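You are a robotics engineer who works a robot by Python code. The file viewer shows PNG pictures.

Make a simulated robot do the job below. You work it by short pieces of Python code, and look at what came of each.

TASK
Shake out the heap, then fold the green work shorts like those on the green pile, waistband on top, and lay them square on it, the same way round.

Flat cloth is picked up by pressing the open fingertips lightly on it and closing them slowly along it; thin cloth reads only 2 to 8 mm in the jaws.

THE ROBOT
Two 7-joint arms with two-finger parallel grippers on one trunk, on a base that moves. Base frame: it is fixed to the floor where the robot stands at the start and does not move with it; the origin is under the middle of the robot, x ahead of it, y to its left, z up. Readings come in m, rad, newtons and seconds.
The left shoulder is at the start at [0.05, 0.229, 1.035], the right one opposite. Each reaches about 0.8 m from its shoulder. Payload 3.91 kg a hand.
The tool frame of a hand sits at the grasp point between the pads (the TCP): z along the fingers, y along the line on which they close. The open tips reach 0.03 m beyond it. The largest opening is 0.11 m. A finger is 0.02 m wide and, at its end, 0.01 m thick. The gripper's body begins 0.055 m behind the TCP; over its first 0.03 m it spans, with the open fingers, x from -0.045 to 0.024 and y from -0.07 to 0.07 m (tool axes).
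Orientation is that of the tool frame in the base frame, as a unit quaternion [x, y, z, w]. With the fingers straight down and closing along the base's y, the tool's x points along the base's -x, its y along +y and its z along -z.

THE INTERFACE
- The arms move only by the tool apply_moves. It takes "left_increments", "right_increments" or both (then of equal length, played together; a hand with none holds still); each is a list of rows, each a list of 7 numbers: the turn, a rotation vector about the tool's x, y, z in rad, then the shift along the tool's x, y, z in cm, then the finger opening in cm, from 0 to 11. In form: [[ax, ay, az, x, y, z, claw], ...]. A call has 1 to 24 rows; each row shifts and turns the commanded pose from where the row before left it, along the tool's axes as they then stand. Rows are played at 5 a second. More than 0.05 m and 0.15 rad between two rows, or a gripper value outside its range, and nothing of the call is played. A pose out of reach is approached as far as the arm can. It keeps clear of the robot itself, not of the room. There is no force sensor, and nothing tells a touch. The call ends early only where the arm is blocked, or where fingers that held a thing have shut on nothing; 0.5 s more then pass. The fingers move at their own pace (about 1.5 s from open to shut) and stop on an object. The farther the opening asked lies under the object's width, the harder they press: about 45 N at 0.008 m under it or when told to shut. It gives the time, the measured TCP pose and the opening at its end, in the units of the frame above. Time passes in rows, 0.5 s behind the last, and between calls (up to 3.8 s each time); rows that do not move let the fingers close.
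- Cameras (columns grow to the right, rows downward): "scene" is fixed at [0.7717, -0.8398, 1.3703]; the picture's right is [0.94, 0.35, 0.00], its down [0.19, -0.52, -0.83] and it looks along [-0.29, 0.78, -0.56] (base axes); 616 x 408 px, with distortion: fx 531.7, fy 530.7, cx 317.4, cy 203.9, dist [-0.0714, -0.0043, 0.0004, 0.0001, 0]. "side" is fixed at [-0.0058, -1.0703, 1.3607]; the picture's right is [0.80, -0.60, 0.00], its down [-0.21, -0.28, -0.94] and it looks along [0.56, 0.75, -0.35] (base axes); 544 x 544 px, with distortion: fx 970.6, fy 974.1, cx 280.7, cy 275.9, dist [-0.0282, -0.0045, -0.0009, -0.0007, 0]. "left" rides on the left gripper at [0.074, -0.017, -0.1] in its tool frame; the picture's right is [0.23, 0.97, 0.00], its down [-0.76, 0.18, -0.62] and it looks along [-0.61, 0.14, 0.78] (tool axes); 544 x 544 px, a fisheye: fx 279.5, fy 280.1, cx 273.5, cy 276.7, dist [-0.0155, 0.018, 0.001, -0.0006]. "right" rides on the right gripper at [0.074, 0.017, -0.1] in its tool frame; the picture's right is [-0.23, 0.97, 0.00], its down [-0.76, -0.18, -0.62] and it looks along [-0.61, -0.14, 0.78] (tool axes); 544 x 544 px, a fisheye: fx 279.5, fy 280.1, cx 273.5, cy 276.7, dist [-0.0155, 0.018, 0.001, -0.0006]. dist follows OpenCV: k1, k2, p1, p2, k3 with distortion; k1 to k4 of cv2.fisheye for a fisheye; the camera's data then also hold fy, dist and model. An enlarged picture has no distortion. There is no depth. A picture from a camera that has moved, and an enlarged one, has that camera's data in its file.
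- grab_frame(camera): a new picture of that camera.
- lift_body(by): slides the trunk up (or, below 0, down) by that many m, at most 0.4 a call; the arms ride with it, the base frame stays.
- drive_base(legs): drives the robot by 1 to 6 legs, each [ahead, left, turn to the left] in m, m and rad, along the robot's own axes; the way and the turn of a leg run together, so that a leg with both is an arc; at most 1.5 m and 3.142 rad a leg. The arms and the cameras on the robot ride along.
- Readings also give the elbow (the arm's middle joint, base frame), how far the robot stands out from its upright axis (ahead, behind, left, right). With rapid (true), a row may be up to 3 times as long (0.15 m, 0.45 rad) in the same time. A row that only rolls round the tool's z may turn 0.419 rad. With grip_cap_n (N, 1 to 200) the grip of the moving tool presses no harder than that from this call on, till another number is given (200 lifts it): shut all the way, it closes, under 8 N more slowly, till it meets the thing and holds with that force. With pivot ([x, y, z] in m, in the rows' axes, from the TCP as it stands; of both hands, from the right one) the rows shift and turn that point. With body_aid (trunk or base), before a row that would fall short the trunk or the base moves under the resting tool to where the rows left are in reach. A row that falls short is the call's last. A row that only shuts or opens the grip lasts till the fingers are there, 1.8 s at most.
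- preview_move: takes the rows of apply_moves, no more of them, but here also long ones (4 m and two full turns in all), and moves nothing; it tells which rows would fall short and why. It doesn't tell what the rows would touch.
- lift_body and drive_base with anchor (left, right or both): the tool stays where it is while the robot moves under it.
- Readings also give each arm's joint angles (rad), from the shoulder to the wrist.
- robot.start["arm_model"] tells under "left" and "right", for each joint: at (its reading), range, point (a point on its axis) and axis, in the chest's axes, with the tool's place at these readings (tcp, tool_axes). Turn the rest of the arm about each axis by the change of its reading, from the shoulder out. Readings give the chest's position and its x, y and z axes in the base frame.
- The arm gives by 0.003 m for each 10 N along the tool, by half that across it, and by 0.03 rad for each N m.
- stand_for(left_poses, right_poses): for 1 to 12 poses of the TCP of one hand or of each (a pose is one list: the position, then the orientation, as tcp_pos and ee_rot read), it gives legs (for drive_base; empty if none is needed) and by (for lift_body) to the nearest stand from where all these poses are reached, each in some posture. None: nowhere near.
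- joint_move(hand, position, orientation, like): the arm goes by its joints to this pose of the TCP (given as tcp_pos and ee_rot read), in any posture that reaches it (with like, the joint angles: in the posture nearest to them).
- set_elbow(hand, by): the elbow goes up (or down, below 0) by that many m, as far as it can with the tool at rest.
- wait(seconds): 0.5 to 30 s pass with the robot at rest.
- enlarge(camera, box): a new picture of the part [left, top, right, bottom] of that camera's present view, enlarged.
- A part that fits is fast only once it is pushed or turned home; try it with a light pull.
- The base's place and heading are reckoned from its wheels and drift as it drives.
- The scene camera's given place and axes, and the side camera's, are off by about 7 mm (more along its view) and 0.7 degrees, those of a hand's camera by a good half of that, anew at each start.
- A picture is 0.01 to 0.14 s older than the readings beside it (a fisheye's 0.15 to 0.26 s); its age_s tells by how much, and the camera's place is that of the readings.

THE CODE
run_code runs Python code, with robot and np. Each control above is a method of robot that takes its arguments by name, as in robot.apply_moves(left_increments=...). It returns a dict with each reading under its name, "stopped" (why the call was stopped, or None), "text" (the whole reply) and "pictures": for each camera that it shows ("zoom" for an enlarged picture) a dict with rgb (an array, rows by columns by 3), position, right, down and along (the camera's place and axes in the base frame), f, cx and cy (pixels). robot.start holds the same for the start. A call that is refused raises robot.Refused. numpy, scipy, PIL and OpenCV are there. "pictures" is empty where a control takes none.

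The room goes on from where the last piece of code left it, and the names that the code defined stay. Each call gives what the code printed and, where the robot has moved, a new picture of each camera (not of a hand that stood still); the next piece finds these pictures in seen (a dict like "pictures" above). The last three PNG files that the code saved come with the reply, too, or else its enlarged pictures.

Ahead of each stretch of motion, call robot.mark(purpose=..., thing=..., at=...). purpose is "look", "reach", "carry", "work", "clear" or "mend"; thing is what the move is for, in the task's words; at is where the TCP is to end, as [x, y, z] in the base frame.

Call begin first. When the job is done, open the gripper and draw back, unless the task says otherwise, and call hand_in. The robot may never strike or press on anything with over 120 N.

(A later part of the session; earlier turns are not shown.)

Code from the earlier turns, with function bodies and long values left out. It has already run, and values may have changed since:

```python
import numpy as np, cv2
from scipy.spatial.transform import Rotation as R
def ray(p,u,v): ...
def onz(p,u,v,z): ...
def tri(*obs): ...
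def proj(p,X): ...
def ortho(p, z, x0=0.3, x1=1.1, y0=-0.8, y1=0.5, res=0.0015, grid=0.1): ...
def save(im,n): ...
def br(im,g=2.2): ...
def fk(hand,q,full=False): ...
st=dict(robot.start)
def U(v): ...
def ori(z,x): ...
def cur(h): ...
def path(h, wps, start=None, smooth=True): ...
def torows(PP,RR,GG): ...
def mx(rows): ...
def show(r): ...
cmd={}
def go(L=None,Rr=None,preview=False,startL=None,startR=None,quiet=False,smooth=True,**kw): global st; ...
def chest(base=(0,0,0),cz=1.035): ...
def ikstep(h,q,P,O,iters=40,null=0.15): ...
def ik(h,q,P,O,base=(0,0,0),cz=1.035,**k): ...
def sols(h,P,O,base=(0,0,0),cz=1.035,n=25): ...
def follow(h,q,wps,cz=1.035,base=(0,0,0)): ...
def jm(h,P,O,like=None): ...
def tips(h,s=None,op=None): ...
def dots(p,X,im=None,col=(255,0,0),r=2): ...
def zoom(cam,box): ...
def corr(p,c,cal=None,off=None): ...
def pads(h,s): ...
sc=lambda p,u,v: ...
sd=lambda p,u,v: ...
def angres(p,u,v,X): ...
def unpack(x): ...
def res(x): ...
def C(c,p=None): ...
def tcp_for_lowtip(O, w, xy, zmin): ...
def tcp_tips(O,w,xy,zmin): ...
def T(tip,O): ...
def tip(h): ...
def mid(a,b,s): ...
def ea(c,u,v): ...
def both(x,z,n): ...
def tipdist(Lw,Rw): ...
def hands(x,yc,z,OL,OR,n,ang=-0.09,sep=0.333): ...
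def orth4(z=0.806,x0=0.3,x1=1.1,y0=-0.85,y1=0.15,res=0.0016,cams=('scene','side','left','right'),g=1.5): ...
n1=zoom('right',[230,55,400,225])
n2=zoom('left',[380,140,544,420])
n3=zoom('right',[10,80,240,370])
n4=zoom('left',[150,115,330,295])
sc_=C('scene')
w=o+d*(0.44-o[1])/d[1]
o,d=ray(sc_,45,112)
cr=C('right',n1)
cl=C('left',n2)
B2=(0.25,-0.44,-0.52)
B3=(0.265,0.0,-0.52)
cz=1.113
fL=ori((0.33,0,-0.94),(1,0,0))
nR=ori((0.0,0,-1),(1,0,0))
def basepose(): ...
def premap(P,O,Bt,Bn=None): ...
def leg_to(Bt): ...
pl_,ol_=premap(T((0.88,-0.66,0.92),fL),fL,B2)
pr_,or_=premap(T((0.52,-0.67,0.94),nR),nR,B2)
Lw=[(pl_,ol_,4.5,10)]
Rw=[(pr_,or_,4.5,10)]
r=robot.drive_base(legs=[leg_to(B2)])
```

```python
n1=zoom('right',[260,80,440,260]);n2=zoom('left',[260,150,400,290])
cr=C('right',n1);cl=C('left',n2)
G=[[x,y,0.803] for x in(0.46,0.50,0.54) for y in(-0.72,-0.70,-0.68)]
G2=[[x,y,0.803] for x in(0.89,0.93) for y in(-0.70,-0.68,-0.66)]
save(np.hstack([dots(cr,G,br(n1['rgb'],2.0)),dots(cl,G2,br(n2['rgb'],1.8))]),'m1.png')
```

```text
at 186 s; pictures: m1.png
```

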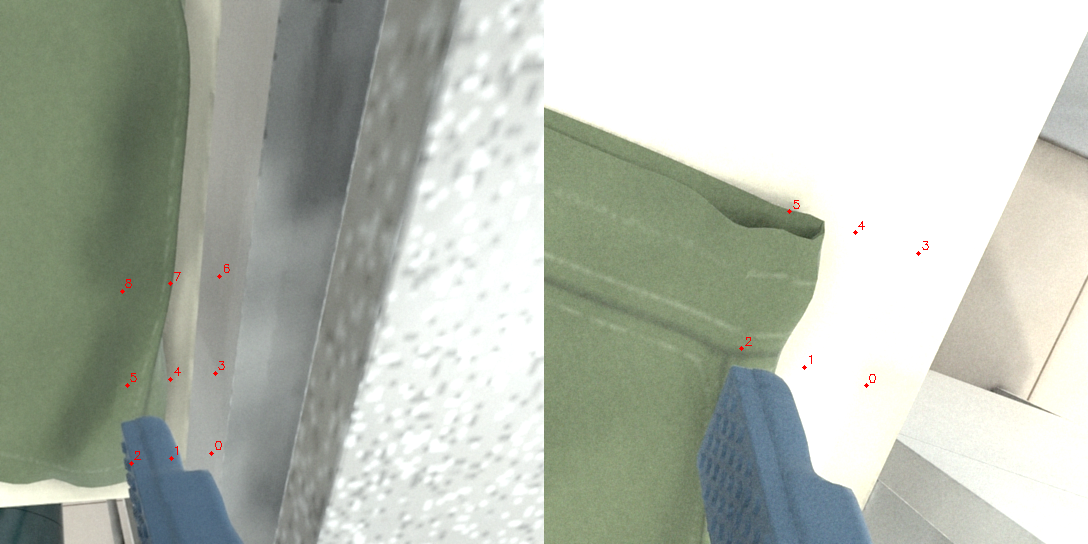

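```python
def tilted(az,tilt,side=0.0):
    # fingers down, camera toward azimuth az (deg), fingers tilted toward az by tilt, and toward the right by side
    return R.from_euler('z',az,degrees=True)*R.from_euler('x',-side,degrees=True)*R.from_euler('y',-tilt,degrees=True)*ori((0,0,-1),(1,0,0))
fL=tilted(-14,24,3);nR=tilted(-10,0,0);print(fL.apply([0,0,1]),fL.apply([1,0,0]))
La=tcp_tips(fL,0.046,(0.900,-0.660),0.822);Lb=tcp_tips(fL,0.046,(0.900,-0.660),0.7995)
Ra=tcp_tips(nR,0.040,(0.498,-0.679),0.83);Rb=tcp_tips(nR,0.040,(0.498,-0.679),0.8015)
Lw=[(La,fL,4.6,8),(Lb,fL,4.6,4)];Rw=[(Ra,nR,4.0,8),(Rb,nR,4.0,4)]
robot.mark(purpose='reach',thing='right side seam of the green work shorts (waist and hem)',at=[float(x) for x in Rb])
r=go(Lw,Rw,preview=True)
if 'fall short' not in r['text']: 
    r=go(Lw,Rw)
    n1=zoom('right',[170,130,370,330]);n2=zoom('left',[170,140,370,340])
    save(np.hstack([br(n1['rgb'],2.0),br(n2['rgb'],1.8)]),'m1.png')
```

```text
[ 0.3831 -0.1448 -0.9123] [ 0.8916 -0.2004  0.4062]
left rows (12, np.float64(0.042), np.float64(1.85))
right rows (12, np.float64(0.032), np.float64(2.01))
every row is in reach
left rows (12, np.float64(0.042), np.float64(1.85))
right rows (12, np.float64(0.032), np.float64(2.01))
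left err mm [-0.4 -0.2  1.6] rad 0.005
right err mm [0.2 1.  1.4] rad 0.006
stopped None
time 189.0
left_tcp_pos [0.8881, -0.6559, 0.8337]
left_opening 0.0441
left_joint angles [1.588, 0.017, -2.162, 0.733, -1.442, 0.904, 1.0]
left_elbow [0.6621, -0.3899, 1.1058]
right_tcp_pos [0.4982, -0.678, 0.8329]
right_opening 0.0399
right_joint angles [1.881, 0.504, -2.238, 2.169, -1.625, 0.993, 1.323]
right_elbow [0.3761, -0.9, 1.186]
robot x, y, heading [0.244, -0.4367, -0.439]
chest position [0.2427, -0.4331, 1.1124]
at 189 s; pictures: scene, right, left, side, m1.png
```

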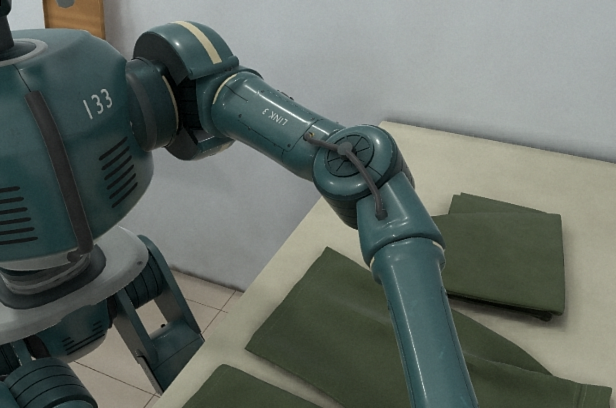

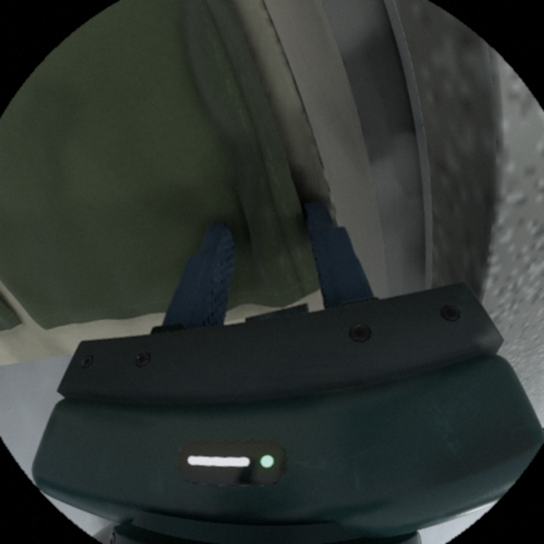

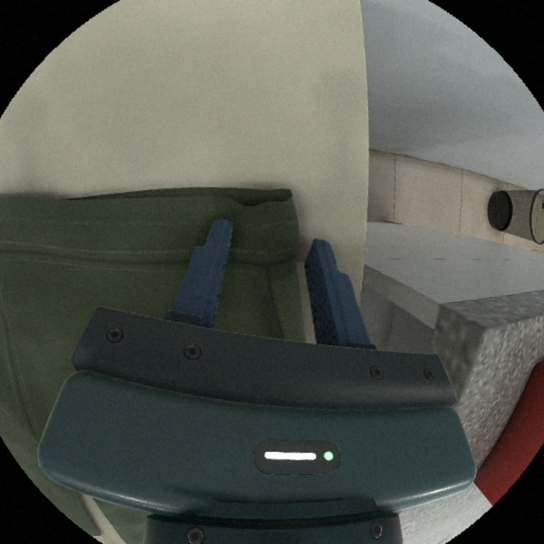

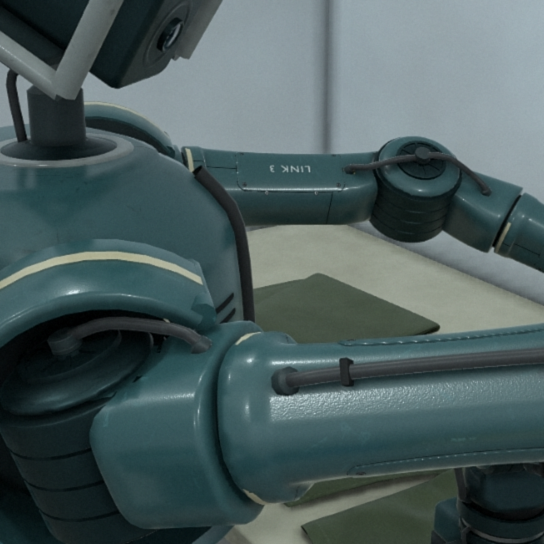

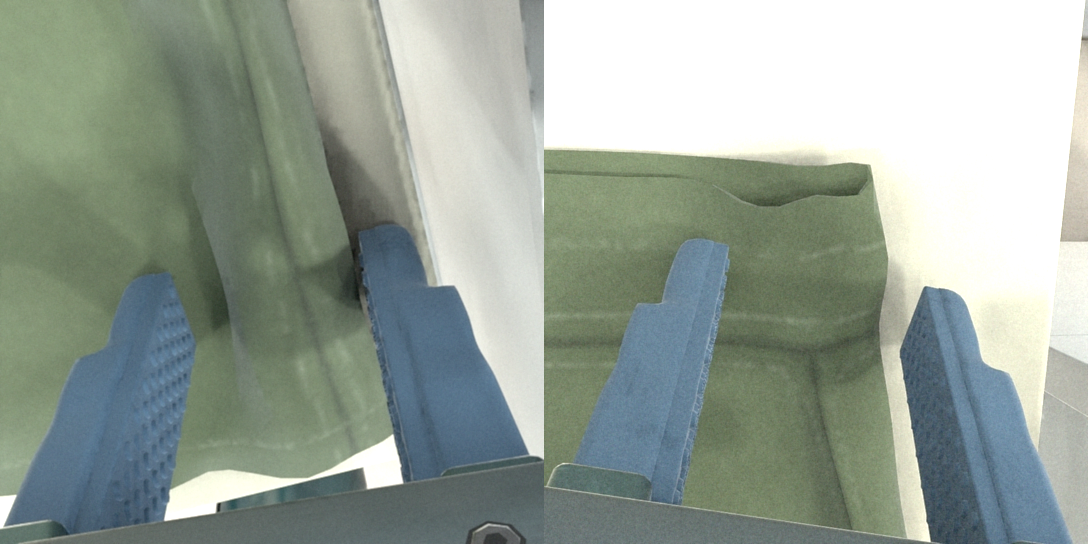

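```python
Lc=tcp_tips(fL,0.012,(0.900,-0.660),0.7990);Rc=tcp_tips(nR,0.012,(0.498,-0.679),0.8012)
r=go([(Lc,fL,1.5,9),(Lc,fL,0,1),(Lc,fL,0,1)],[(Rc,nR,1.5,9),(Rc,nR,0,1),(Rc,nR,0,1)],startL=cmd['left'],startR=cmd['right'],quiet=True)
print(st['left_opening'],st['right_opening'])
n1=zoom('right',[170,130,370,330]);n2=zoom('left',[170,140,370,340])
robot.mark(purpose='work',thing='green work shorts (fold leg on leg)',at=[0.50,-0.675,0.875])
r=go([(Lc+[0,0.004,0.04],fL,0,5)],[(Rc+[0,0.004,0.045],nR,0,5)],startL=cmd['left'],startR=cmd['right'])
n3=zoom('right',[170,130,370,330]);n4=zoom('left',[170,140,370,340])
save(np.vstack([np.hstack([br(n1['rgb'],2.0),br(n2['rgb'],1.8)]),np.hstack([br(n3['rgb'],2.0),br(n4['rgb'],1.8)])]),'m1.png')
```

```text
left err mm [-0.3  0.9  2.1] rad 0.005
right err mm [ 1.4 -0.1  3.6] rad 0.008
0.0061 0.0025
left rows (5, np.float64(0.0), np.float64(0.8))
right rows (5, np.float64(0.0), np.float64(0.9))
left err mm [-0.8 -0.8 -0.6] rad 0.005
right err mm [0.1 0.  0.3] rad 0.007
stopped None
time 200.0
left_tcp_pos [0.8877, -0.6525, 0.8702]
left_opening 0.0061
left_joint angles [1.672, 0.066, -2.142, 0.829, -1.435, 0.942, 1.021]
left_elbow [0.6681, -0.377, 1.133]
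right_tcp_pos [0.4981, -0.675, 0.8765]
right_opening 0.0025
right_joint angles [1.969, 0.539, -2.161, 2.204, -1.497, 1.068, 1.279]
right_elbow [0.3612, -0.9029, 1.208]
robot x, y, heading [0.2439, -0.4367, -0.439]
chest position [0.2432, -0.4336, 1.1123]
at 200 s; pictures: scene, right, left, side, m1.png
```

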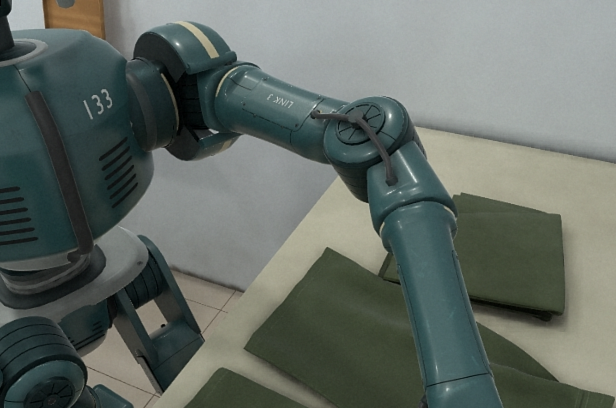

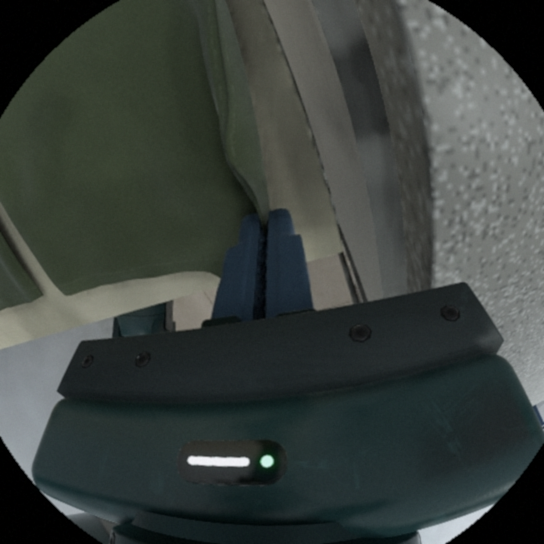

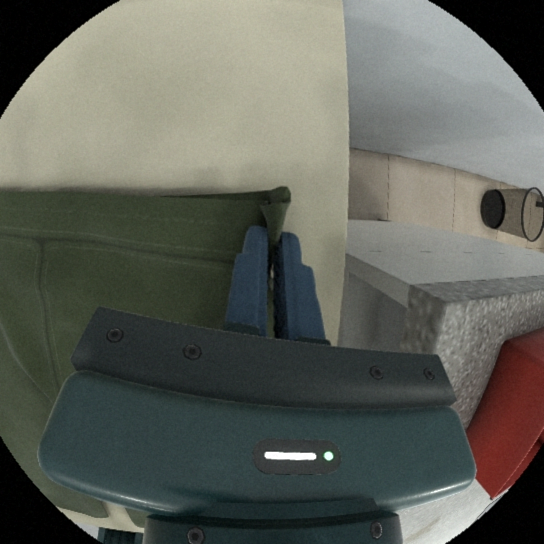

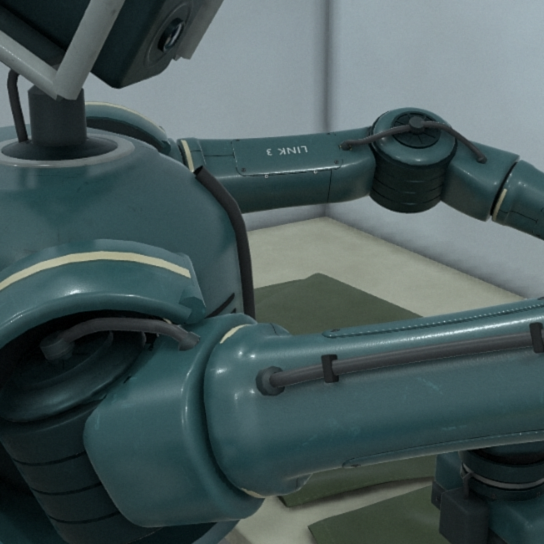

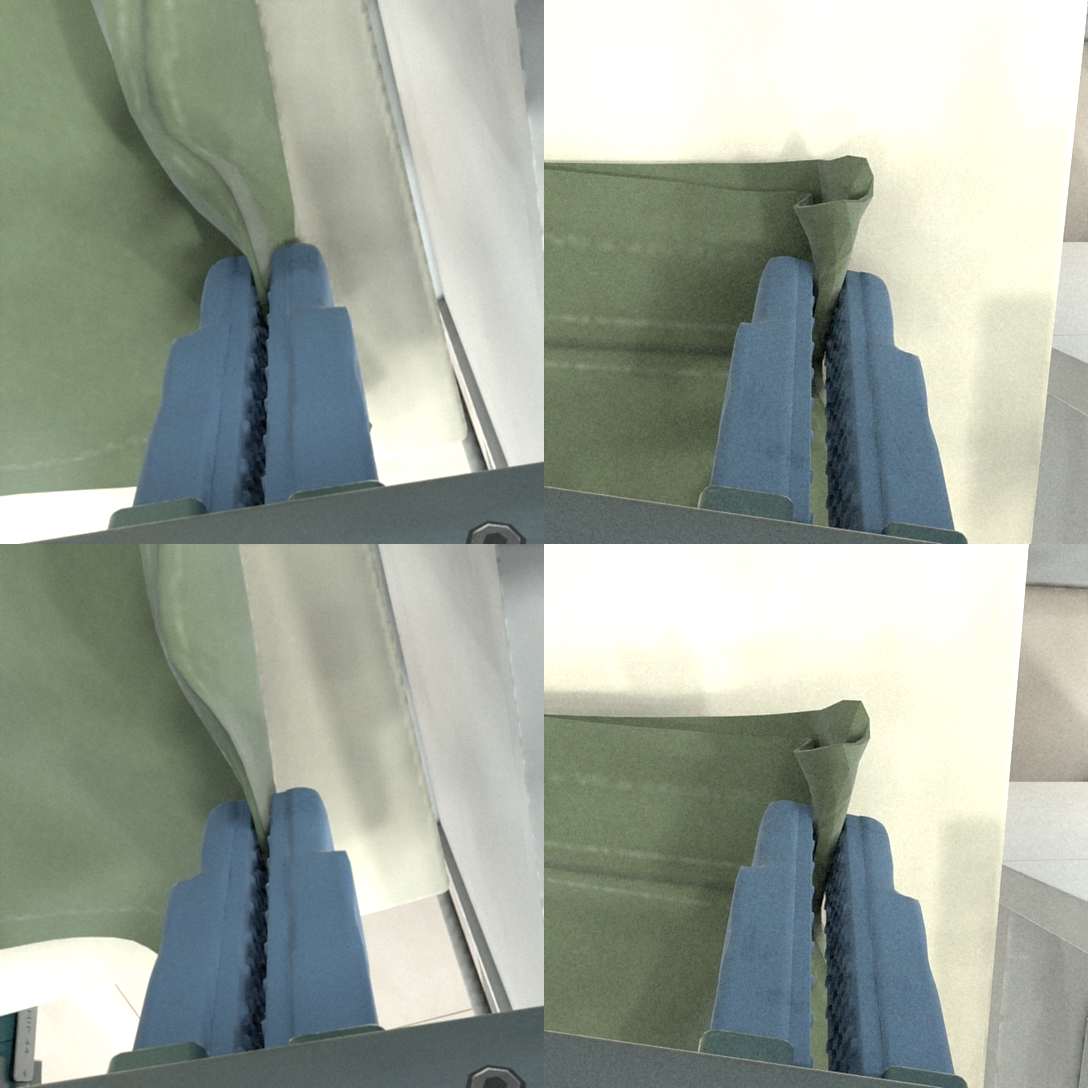

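```python
fL2=ori((0.47,-0.36,-0.80),(1,-0.12,0.6));nR2=ori((0.05,0.15,-0.99),(1,-0.17,0))
Lw=[(T((0.915,-0.60,0.922),fL2),fL2,0,8)];Rw=[(T((0.533,-0.603,0.965),nR2),nR2,0,8)]
B3=(0.250,-0.085,-0.439)
for h,p_,o_ in(('left',(0.917,-0.38,0.922),fL2),('right',(0.54,-0.25,0.965),nR2),('left',(0.955,-0.322,0.825),fL2),('right',(0.585,-0.182,0.825),nR2)):
    q,ep,er,pts=ik(h,st[h+'_joint angles'],T(p_,o_),o_,B3,1.112);print(h,np.round(q,2),round(ep,3),round(er,2),'sh',np.round(pts[1],2),'el',np.round(pts[3],2),'wr',np.round(pts[5],2))
print(tipdist(Lw,Rw))
robot.mark(purpose='work',thing='green work shorts (fold leg on leg)',at=[0.585,-0.185,0.855])
r=go(Lw,Rw,startL=cmd['left'],startR=cmd['right'],preview=True)
if 'fall short' not in r['text']:
    r=go(Lw,Rw,startL=cmd['left'],startR=cmd['right'],quiet=True)
    b=basepose()
    r=robot.drive_base(legs=[leg_to((b[0]+0.002,b[1]+0.22,b[2]))]);st.update(r);show(r)
    print(tip('left'),tip('right'))
```

```text
left [ 1.66  0.03 -1.86  0.76 -1.66  0.89  1.08] 0.0 0.0 sh [0.39 0.1  1.11] el [ 0.67 -0.04  1.13] wr [ 0.81 -0.3   1.1 ]
right [ 2.02  0.48 -1.78  2.09 -1.2   1.23  1.26] 0.0 0.0 sh [ 0.2  -0.31  1.11] el [ 0.38 -0.54  1.23] wr [ 0.53 -0.28  1.18]
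left [ 1.49  0.14 -1.89  0.74 -1.71  0.71  1.  ] 0.0 0.0 sh [0.39 0.1  1.11] el [ 0.68 -0.01  1.08] wr [ 0.85 -0.24  1.  ]
right [ 1.67  0.18 -1.9   1.87 -1.56  1.09  1.4 ] 0.0 0.0 sh [ 0.2  -0.31  1.11] el [ 0.46 -0.48  1.14] wr [ 0.57 -0.22  1.04]
[0.402 0.4   0.398 0.395 0.393 0.391 0.389 0.386 0.384]
left rows (8, np.float64(0.034), np.float64(1.23))
right rows (8, np.float64(0.02), np.float64(1.75))
every row is in reach
left err mm [-0.2 -0.4 -0.4] rad 0.005
right err mm [0.3 0.5 0.2] rad 0.004
stopped None
time 204.6
left_tcp_pos [0.9038, -0.3679, 0.9453]
left_opening 0.0059
left_joint angles [1.895, 0.424, -2.173, 1.328, -1.621, 0.703, 1.264]
left_elbow [0.687, -0.0438, 1.1952]
right_tcp_pos [0.5352, -0.3868, 0.9946]
right_opening 0.0025
right_joint angles [2.096, 0.473, -1.871, 2.093, -1.143, 1.157, 1.215]
right_elbow [0.367, -0.662, 1.2511]
robot x, y, heading [0.2454, -0.215, -0.438]
chest position [0.246, -0.2145, 1.1132]
[ 0.9179 -0.3788  0.9212] [ 0.5366 -0.3823  0.965 ]
at 205 s; pictures: scene, right, left, side
```

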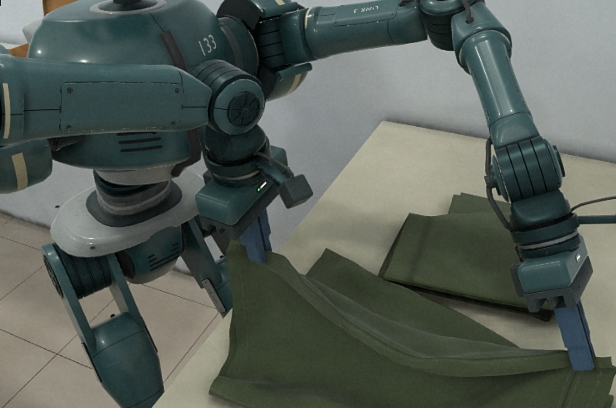

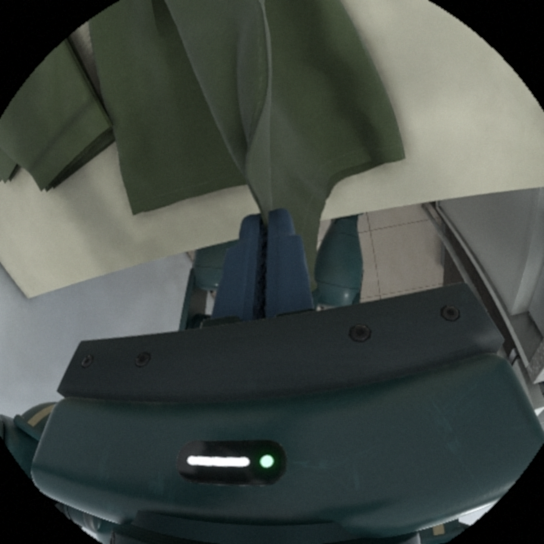

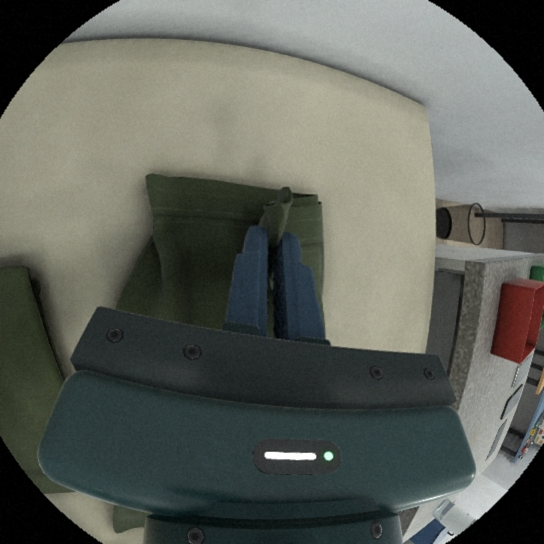

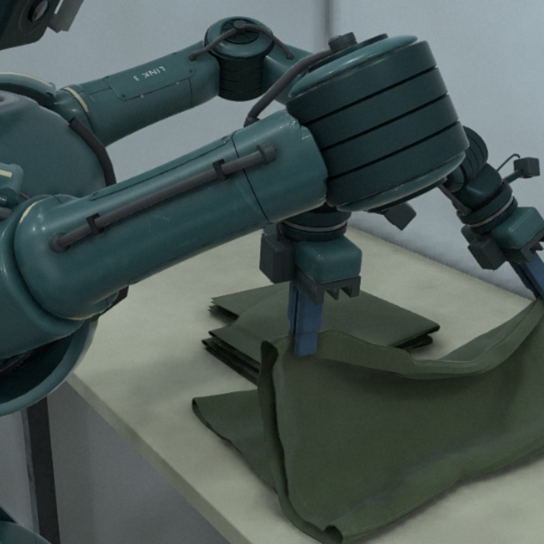

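```python
robot.mark(purpose='work',thing='green work shorts (fold leg on leg)',at=[0.585,-0.185,0.855])
b=basepose()
r=robot.drive_base(legs=[leg_to((b[0]+0.012,b[1]+0.125,b[2]))],anchor='left');st.update(r);show(r)
print(tip('left'),tip('right'))
save(orth4(),'o.png')
```

```text
stopped None
time 208.2
left_tcp_pos [0.9039, -0.3705, 0.9454]
left_opening 0.0059
left_joint angles [1.742, 0.037, -2.054, 0.841, -1.513, 0.81, 1.148]
left_elbow [0.6761, -0.0411, 1.157]
right_tcp_pos [0.5474, -0.2646, 0.9944]
right_opening 0.0025
right_joint angles [2.096, 0.475, -1.871, 2.093, -1.143, 1.157, 1.215]
right_elbow [0.38, -0.539, 1.251]
robot x, y, heading [0.2586, -0.0924, -0.436]
chest position [0.2578, -0.0928, 1.1134]
[ 0.9181 -0.3813  0.9213] [ 0.5488 -0.26    0.9648]
at 209 s; pictures: scene, right, side, o.png
```

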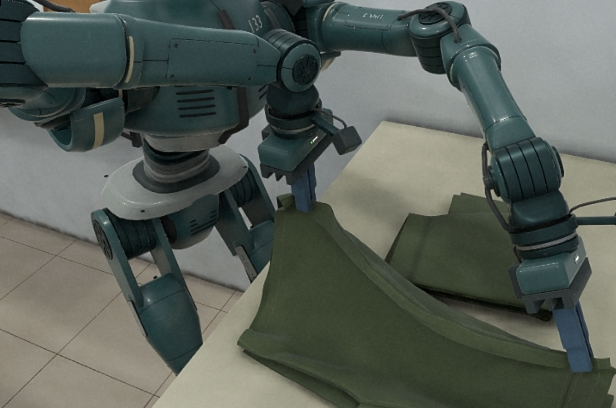

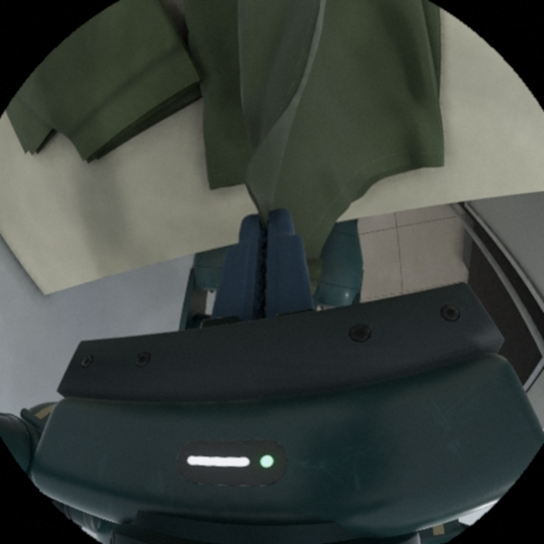

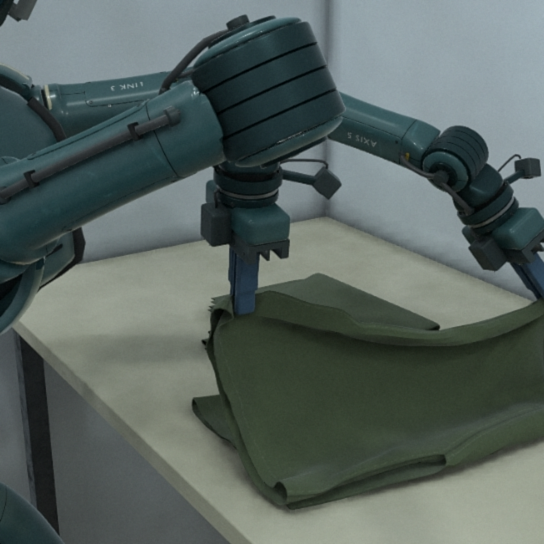

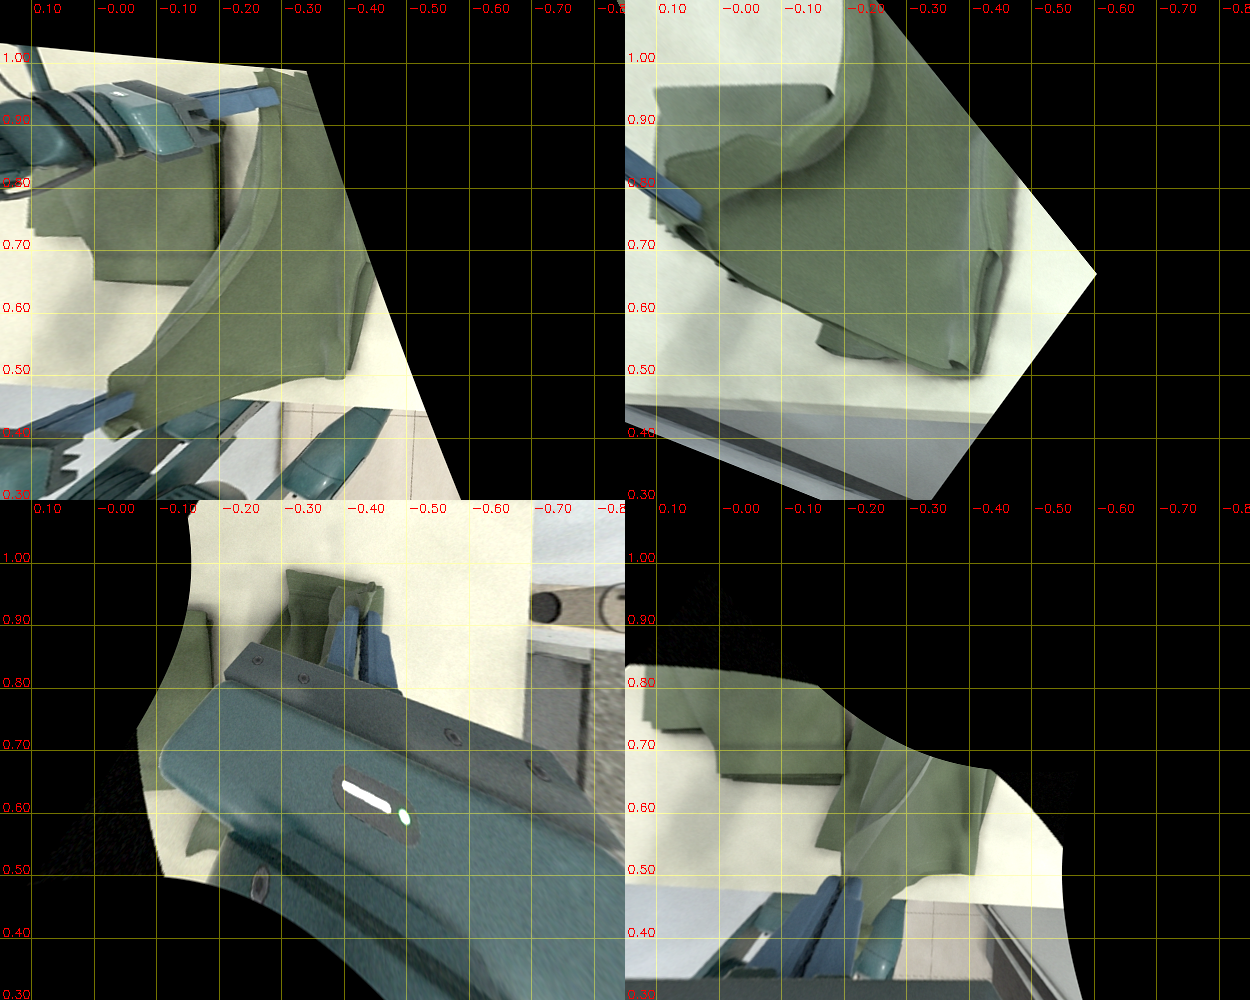

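```python
nR3=ori((0.05,0.10,-0.99),(1,-0.30,0))
Lw=[(T((0.938,-0.345,0.882),fL2),fL2,0,5),(T((0.951,-0.322,0.832),fL2),fL2,0,5)]
Rw=[(T((0.566,-0.212,0.895),nR2),mid(nR2,nR3,0.5),0,5),(T((0.579,-0.181,0.826),nR3),nR3,0,5)]
robot.mark(purpose='work',thing='green work shorts (fold leg on leg)',at=[float(x) for x in Rw[-1][0]])
r=go(Lw,Rw,preview=True)
if 'fall short' not in r['text']: r=go(Lw,Rw)
n1=zoom('right',[130,100,400,370]);n2=zoom('left',[150,110,400,360]);n3=zoom('scene',[230,200,616,408])
save(np.hstack([br(n1['rgb'],2.0),br(n2['rgb'],1.8)]),'m1.png');save(br(n3['rgb'],2),'m2.png')
```

```text
left rows (10, np.float64(0.002), np.float64(1.19))
right rows (10, np.float64(0.014), np.float64(1.82))
every row is in reach
left rows (10, np.float64(0.002), np.float64(1.19))
right rows (10, np.float64(0.014), np.float64(1.82))
left err mm [-0.3  0.1  0.3] rad 0.006
right err mm [ 0.2 -0.3 -0.4] rad 0.003
stopped None
time 211.1
left_tcp_pos [0.9365, -0.311, 0.8564]
left_opening 0.0059
left_joint angles [1.602, 0.168, -2.107, 0.878, -1.588, 0.637, 1.115]
left_elbow [0.694, -0.0051, 1.1129]
right_tcp_pos [0.5777, -0.1843, 0.8554]
right_opening 0.0025
right_joint angles [1.874, 0.054, -2.072, 1.904, -1.436, 0.915, 1.6]
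right_elbow [0.478, -0.4471, 1.1969]
robot x, y, heading [0.2586, -0.0924, -0.436]
chest position [0.2575, -0.0925, 1.113]
at 211 s; pictures: scene, right, left, side, m1.png, m2.png
```

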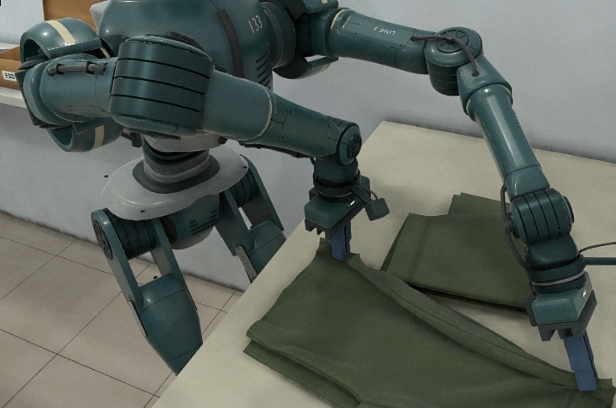

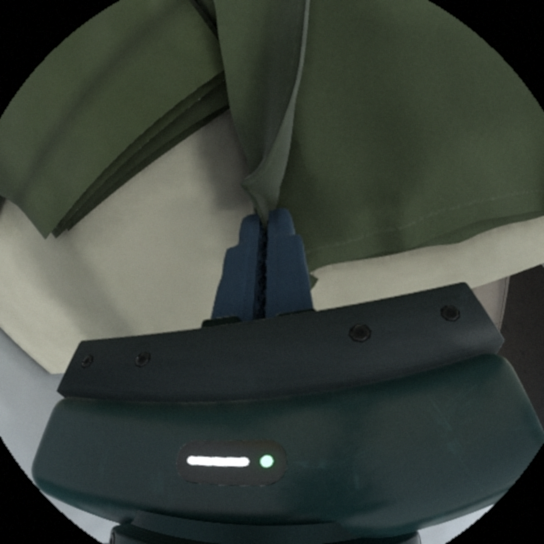

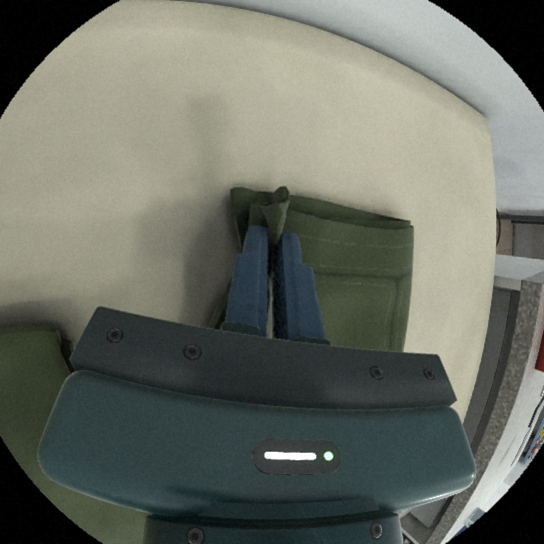

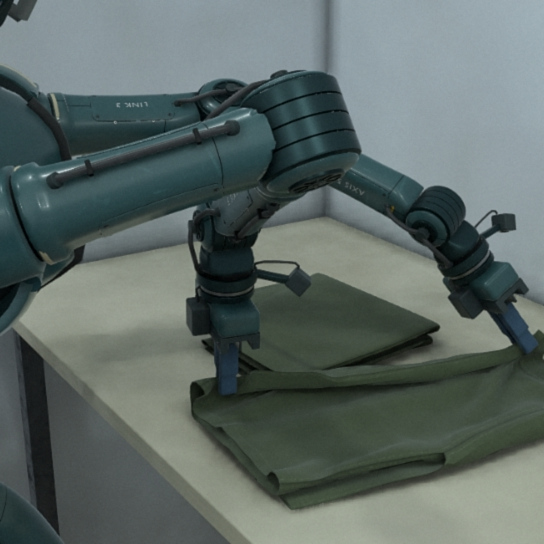

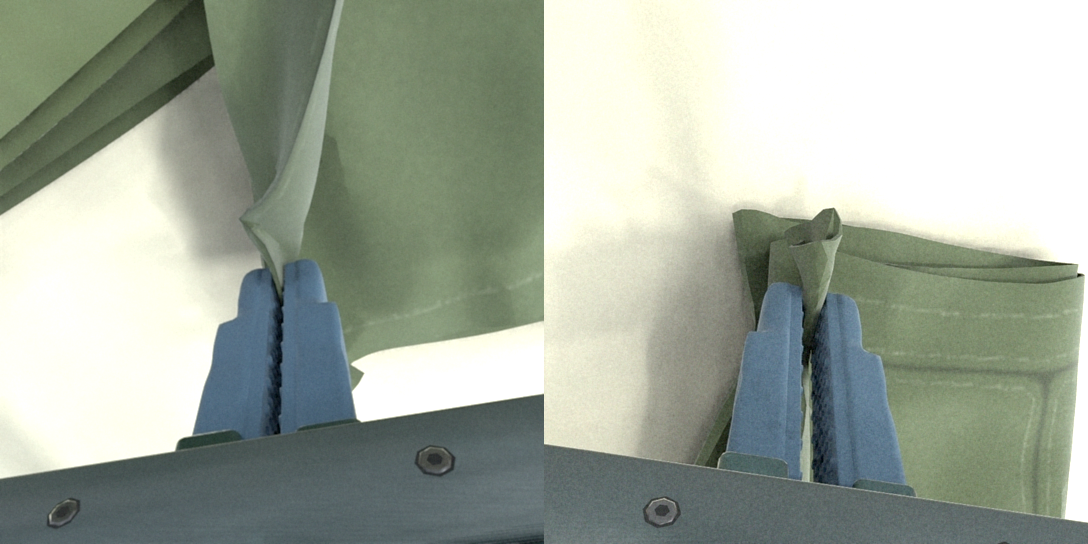

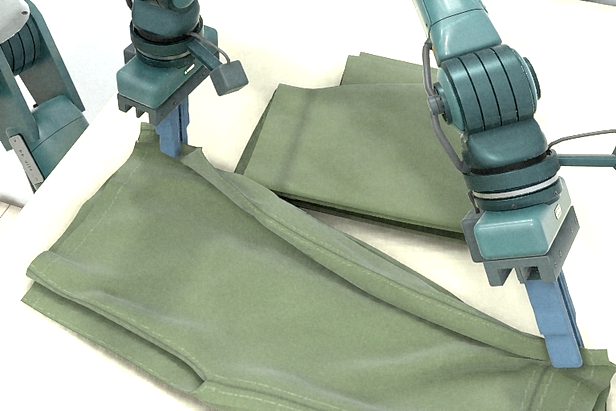

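```python
robot.mark(purpose='clear',thing='green work shorts',at=[0.57,-0.17,0.97])
pl,ol=cmd['left'];pr,orr=cmd['right']
Lw=[(pl,ol,2.4,2),(pl+[0.002,0.032,0.002],ol,2.8,4),(pl+[-0.005,0.048,0.03],ol,3.5,2),([0.87,-0.27,0.99],fL2,5,5)]
Rw=[(pr,orr,2.4,2),(pr+[0.006,0.032,0.0],orr,2.8,4),(pr+[0.006,0.042,0.03],orr,3.5,2),([0.57,-0.21,0.97],nR3,5,5)]
r=go(Lw,Rw,startL=cmd['left'],startR=cmd['right'],preview=True)
if 'fall short' not in r['text']: r=go(Lw,Rw,startL=cmd['left'],startR=cmd['right'])
save(orth4(),'o.png')
n3=zoom('scene',[230,200,616,408]);save(br(n3['rgb'],2),'m2.png')
n4=zoom('side',[180,250,544,544]);save(br(n4['rgb'],2),'m3.png')
```

```text
left rows (13, np.float64(0.0), np.float64(3.04))
right rows (13, np.float64(0.0), np.float64(3.04))
every row is in reach
left rows (13, np.float64(0.0), np.float64(3.04))
right rows (13, np.float64(0.0), np.float64(3.04))
left err mm [0.  0.5 0. ] rad 0.003
right err mm [-0.7  0.4  0.3] rad 0.006
stopped None
time 215.2
left_tcp_pos [0.87, -0.2695, 0.99]
left_opening 0.05
left_joint angles [1.993, 0.398, -2.121, 1.457, -1.655, 0.815, 1.396]
left_elbow [0.6902, 0.0749, 1.223]
right_tcp_pos [0.5693, -0.2096, 0.9703]
right_opening 0.0502
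right_joint angles [2.04, 0.244, -1.859, 1.986, -1.213, 1.133, 1.477]
right_elbow [0.4321, -0.488, 1.2461]
robot x, y, heading [0.2586, -0.0923, -0.436]
chest position [0.2578, -0.0923, 1.1129]
at 215 s; pictures: scene, right, left, side, o.png, m2.png, m3.png
```

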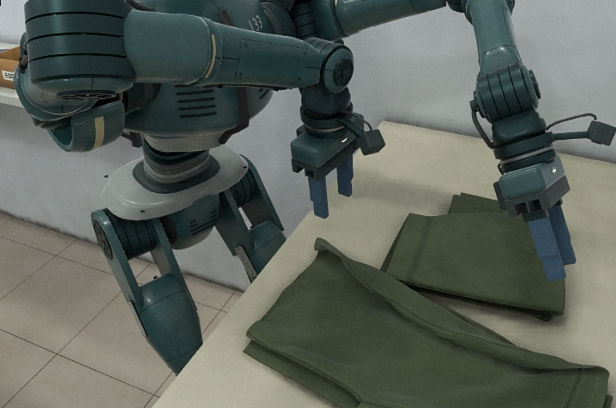

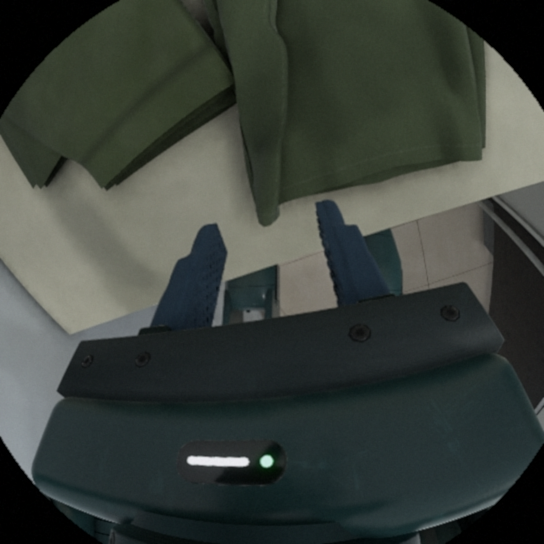

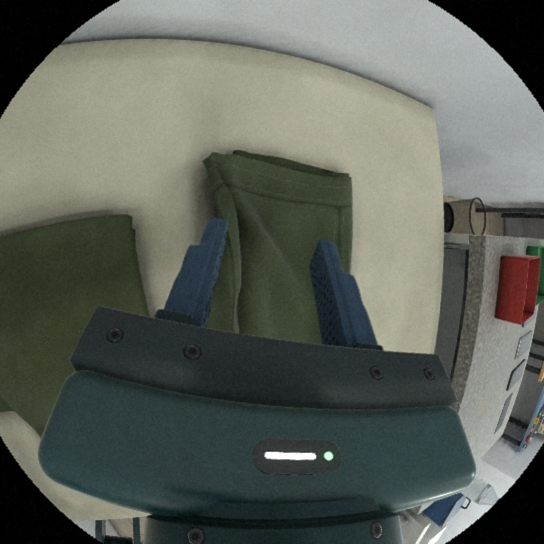

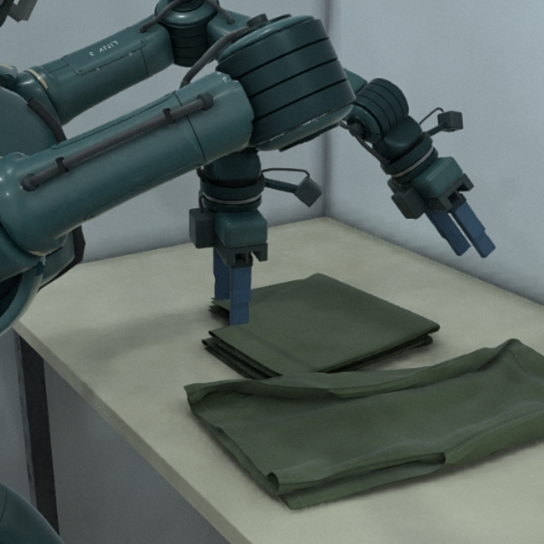

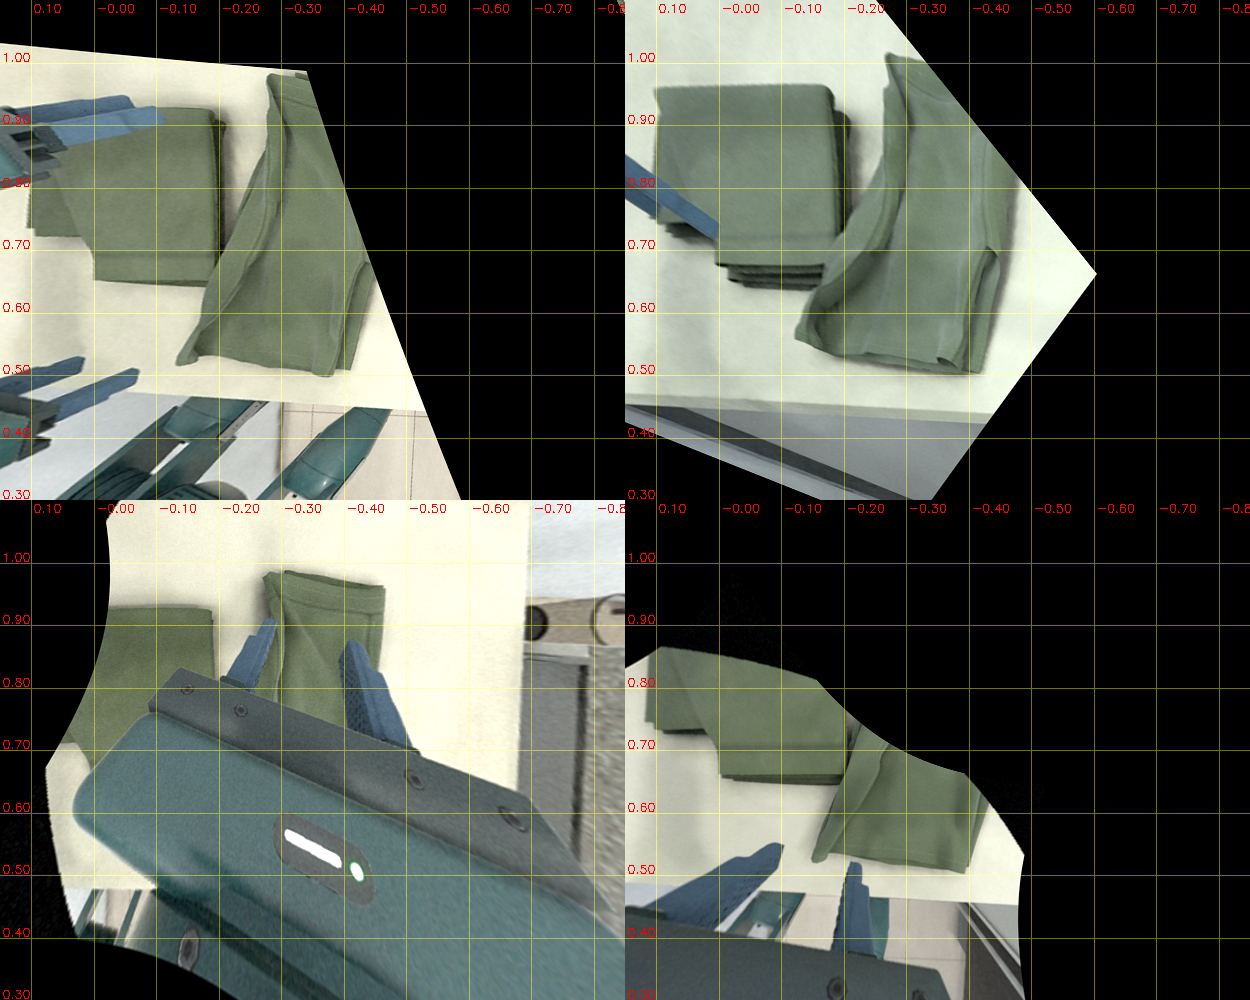

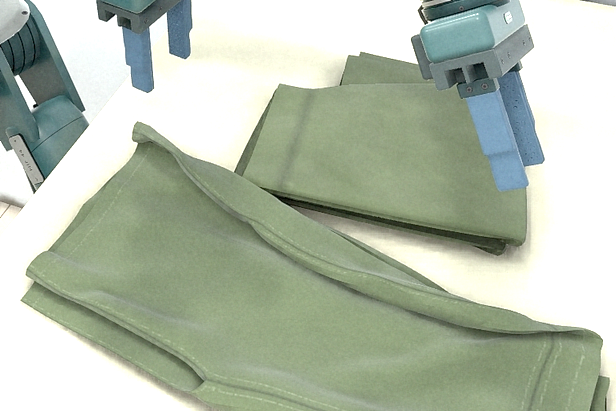

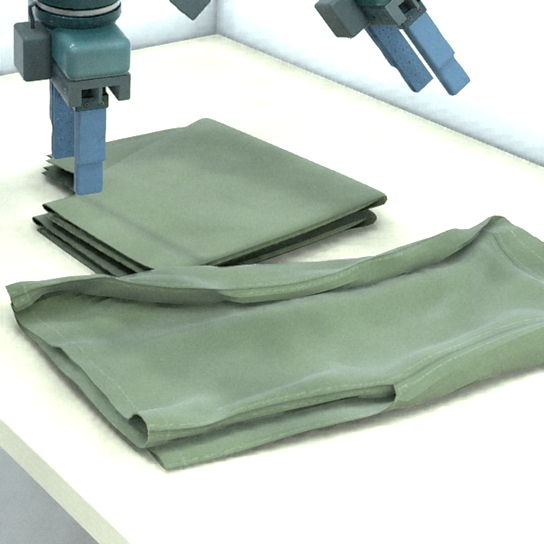

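```python
s1=zoom('scene',[300,225,520,370]);s2=zoom('side',[250,300,470,480]);s3=zoom('right',[190,0,370,230])
save(br(s1['rgb'],2),'m1.png');save(br(s2['rgb'],2.2),'m2.png');save(br(s3['rgb'],2.2),'m3.png')
```

```text
at 215 s; pictures: m1.png, m2.png, m3.png
```

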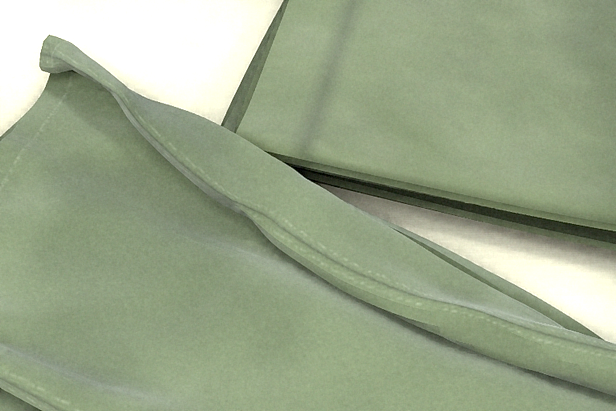

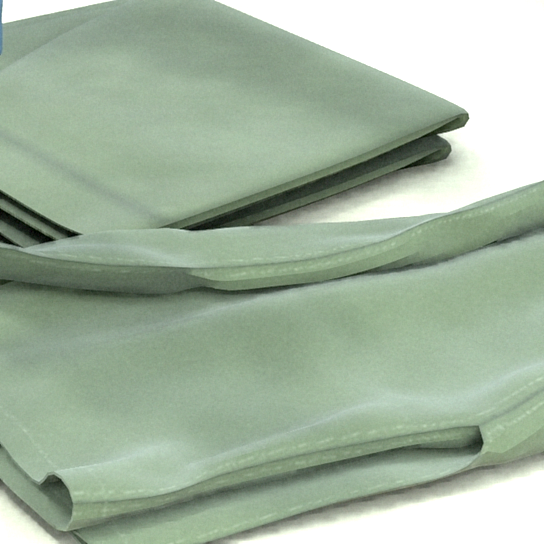

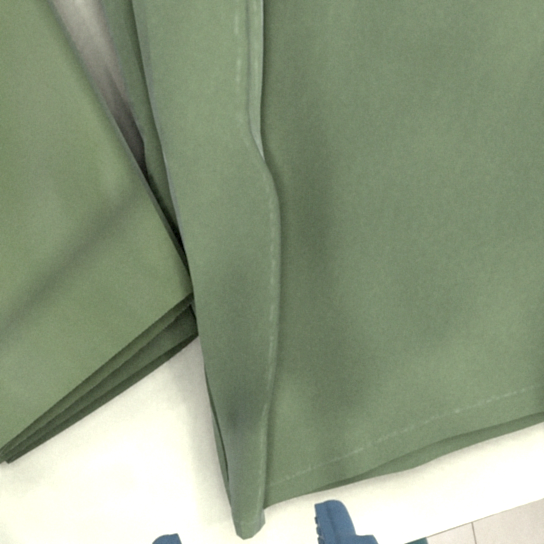

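```python
c1,c2,c3=C('scene',s1),C('side',s2),C('right',s3)
k,e=tri((c1,245,210),(c2,192,271),(c3,266,160));print('kink',k,e)
k2,e=tri((c1,245,210),(c2,192,271));print('kink',k2,e)
def curve_tri(ca,A,cb,Bc):
    Bc=np.array(Bc,float);t=np.linspace(0,len(Bc)-1,200);BB=np.stack([np.interp(t,np.arange(len(Bc)),Bc[:,i]) for i in(0,1)],1)
    for a in A:
        best=min(((sum(tri((ca,*a),(cb,*b))[1]),tuple(b)) for b in BB));print(a,np.round(best[1]),tri((ca,*a),(cb,*best[1])))
curve_tri(c1,[(140,122),(200,180),(300,240),(380,280),(450,302),(560,340)],c2,[(0,250),(60,260),(130,266),(192,271),(260,265),(340,252),(400,232),(470,207),(544,183)])
print('fold',[np.round(onz(c1,u,v,0.83),3) for u,v in[(140,95),(220,127),(300,170),(390,228),(470,275),(560,328)]])
print('fold',[np.round(onz(c3,u,v,0.825),3) for u,v in[(135,0),(160,130),(190,290),(205,370),(228,490)]])
print('edge',[np.round(onz(c3,u,v,0.83),3) for u,v in[(265,0),(263,140),(281,220),(277,350),(265,500)]])
print('pile corner by right',onz(c3,193,293,0.823),onz(c3,3,455,0.823))
```

```text
kink [ 0.6776 -0.2596  0.8219] [0.0027, 0.0017, 0.0022]
kink [ 0.6758 -0.2642  0.8248] [0.0001, 0.0001]
(140, 122) [ 39. 256.] (array([ 0.6069, -0.2308,  0.8392]), [0.0002, 0.0002])
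(200, 180) [143. 267.] (array([ 0.6492, -0.2587,  0.8327]), [0.0001, 0.0001])
(300, 240) [253. 266.] (array([ 0.7075, -0.2736,  0.8222]), [0.0001, 0.0001])
(380, 280) [339. 252.] (array([ 0.7512, -0.2884,  0.8228]), [0.0, 0.0])
(450, 302) [399. 232.] (array([ 0.7862, -0.2953,  0.8268]), [0.0, 0.0])
(560, 340) [499. 197.] (array([ 0.8371, -0.3146,  0.8396]), [0.0001, 0.0001])
fold [array([ 0.597, -0.198,  0.83 ]), array([ 0.648, -0.209,  0.83 ]), array([ 0.698, -0.229,  0.83 ]), array([ 0.75 , -0.257,  0.83 ]), array([ 0.793, -0.277,  0.83 ]), array([ 0.838, -0.297,  0.83 ])]
fold [array([ 0.737, -0.234,  0.825]), array([ 0.708, -0.223,  0.825]), array([ 0.66 , -0.204,  0.825]), array([ 0.628, -0.192,  0.825]), array([ 0.564, -0.167,  0.825])]
edge [array([ 0.71 , -0.275,  0.83 ]), array([ 0.682, -0.259,  0.83 ]), array([ 0.658, -0.255,  0.83 ]), array([ 0.617, -0.232,  0.83 ]), array([ 0.548, -0.187,  0.83 ])]
pile corner by right [ 0.6585 -0.2045  0.823 ] [ 0.6546 -0.0393  0.823 ]
at 215 s; pictures: none, as the robot has not moved
```

```python
def padpts(h):
    p,o=cur(h);w=st[h+'_opening']/2
    return p+o.apply([[-0.009,-w,0.03],[0.009,-w,0.03],[-0.009,w,0.03],[0.009,w,0.03]])
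def tipzoom(cam,h,half=40):
    u,v=proj(C(cam,robot.grab_frame(camera=cam)['pictures'][cam]),tip(h))[0]
    hw=half*(1.5 if cam=='scene' else 1.3);hh=half*(1 if cam=='scene' else 1.3)
    z=zoom(cam,[u-hw,v-hh,u+hw,v+hh]);im=dots(C(cam,z),padpts(h),br(z['rgb'],1.4))
    return z,cv2.copyMakeBorder(im,0,544-im.shape[0],0,616-im.shape[1],cv2.BORDER_CONSTANT)
tz={(c,h):tipzoom(c,h) for c in('scene','side') for h in('left','right')}
save(np.vstack([np.hstack([tz[c,h][1] for c in('scene','side')]) for h in('left','right')]),'m1.png')
for k in tz: print(k,np.round(proj(C(k[0],tz[k][0]),padpts(k[1]))).tolist())
```

```text
Traceback (most recent call last):
  File "code72", line 10, in <module>
    tz={(c,h):tipzoom(c,h) for c in('scene','side') for h in('left','right')}
              ~~~~~~~^^^^^
  File "code72", line 8, in tipzoom
    z=zoom(cam,[u-hw,v-hh,u+hw,v+hh]);im=dots(C(cam,z),padpts(h),br(z['rgb'],1.4))
  File "code16", line 12, in zoom
    def zoom(cam,box): return robot.enlarge(camera=cam,box=[int(x) for x in box])['pictures']['zoom']
                              ~~~~~~~~~~~~~^^^^^^^^^^^^^^^^^^^^^^^^^^^^^^^^^^^^^^
Refused: 623 is not a number from 0 to 616
at 215 s; pictures: none, as the robot has not moved
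```

```python
def zoom(cam,box):
    W,H=(616,408) if cam=='scene' else (544,544)
    l,t,r_,b_=[int(x) for x in box];w,h=r_-l,b_-t
    l=min(max(l,0),W-w);t=min(max(t,0),H-h)
    return robot.enlarge(camera=cam,box=[l,t,l+w,t+h])['pictures']['zoom']
tz={(c,h):tipzoom(c,h) for c in('scene','side') for h in('left','right')}
save(np.vstack([np.hstack([tz[c,h][1] for c in('scene','side')]) for h in('left','right')]),'m1.png')
for k in tz: print(k,np.round(proj(C(k[0],tz[k][0]),padpts(k[1]))).tolist())
```

```text
('scene', 'left') [[322.0, 184.0], [397.0, 171.0], [279.0, 247.0], [359.0, 234.0]]
('scene', 'right') [[334.0, 156.0], [384.0, 174.0], [234.0, 247.0], [285.0, 267.0]]
('side', 'left') [[196.0, 293.0], [246.0, 246.0], [303.0, 304.0], [355.0, 256.0]]
('side', 'right') [[202.0, 228.0], [279.0, 217.0], [269.0, 333.0], [348.0, 321.0]]
at 215 s; pictures: m1.png
```

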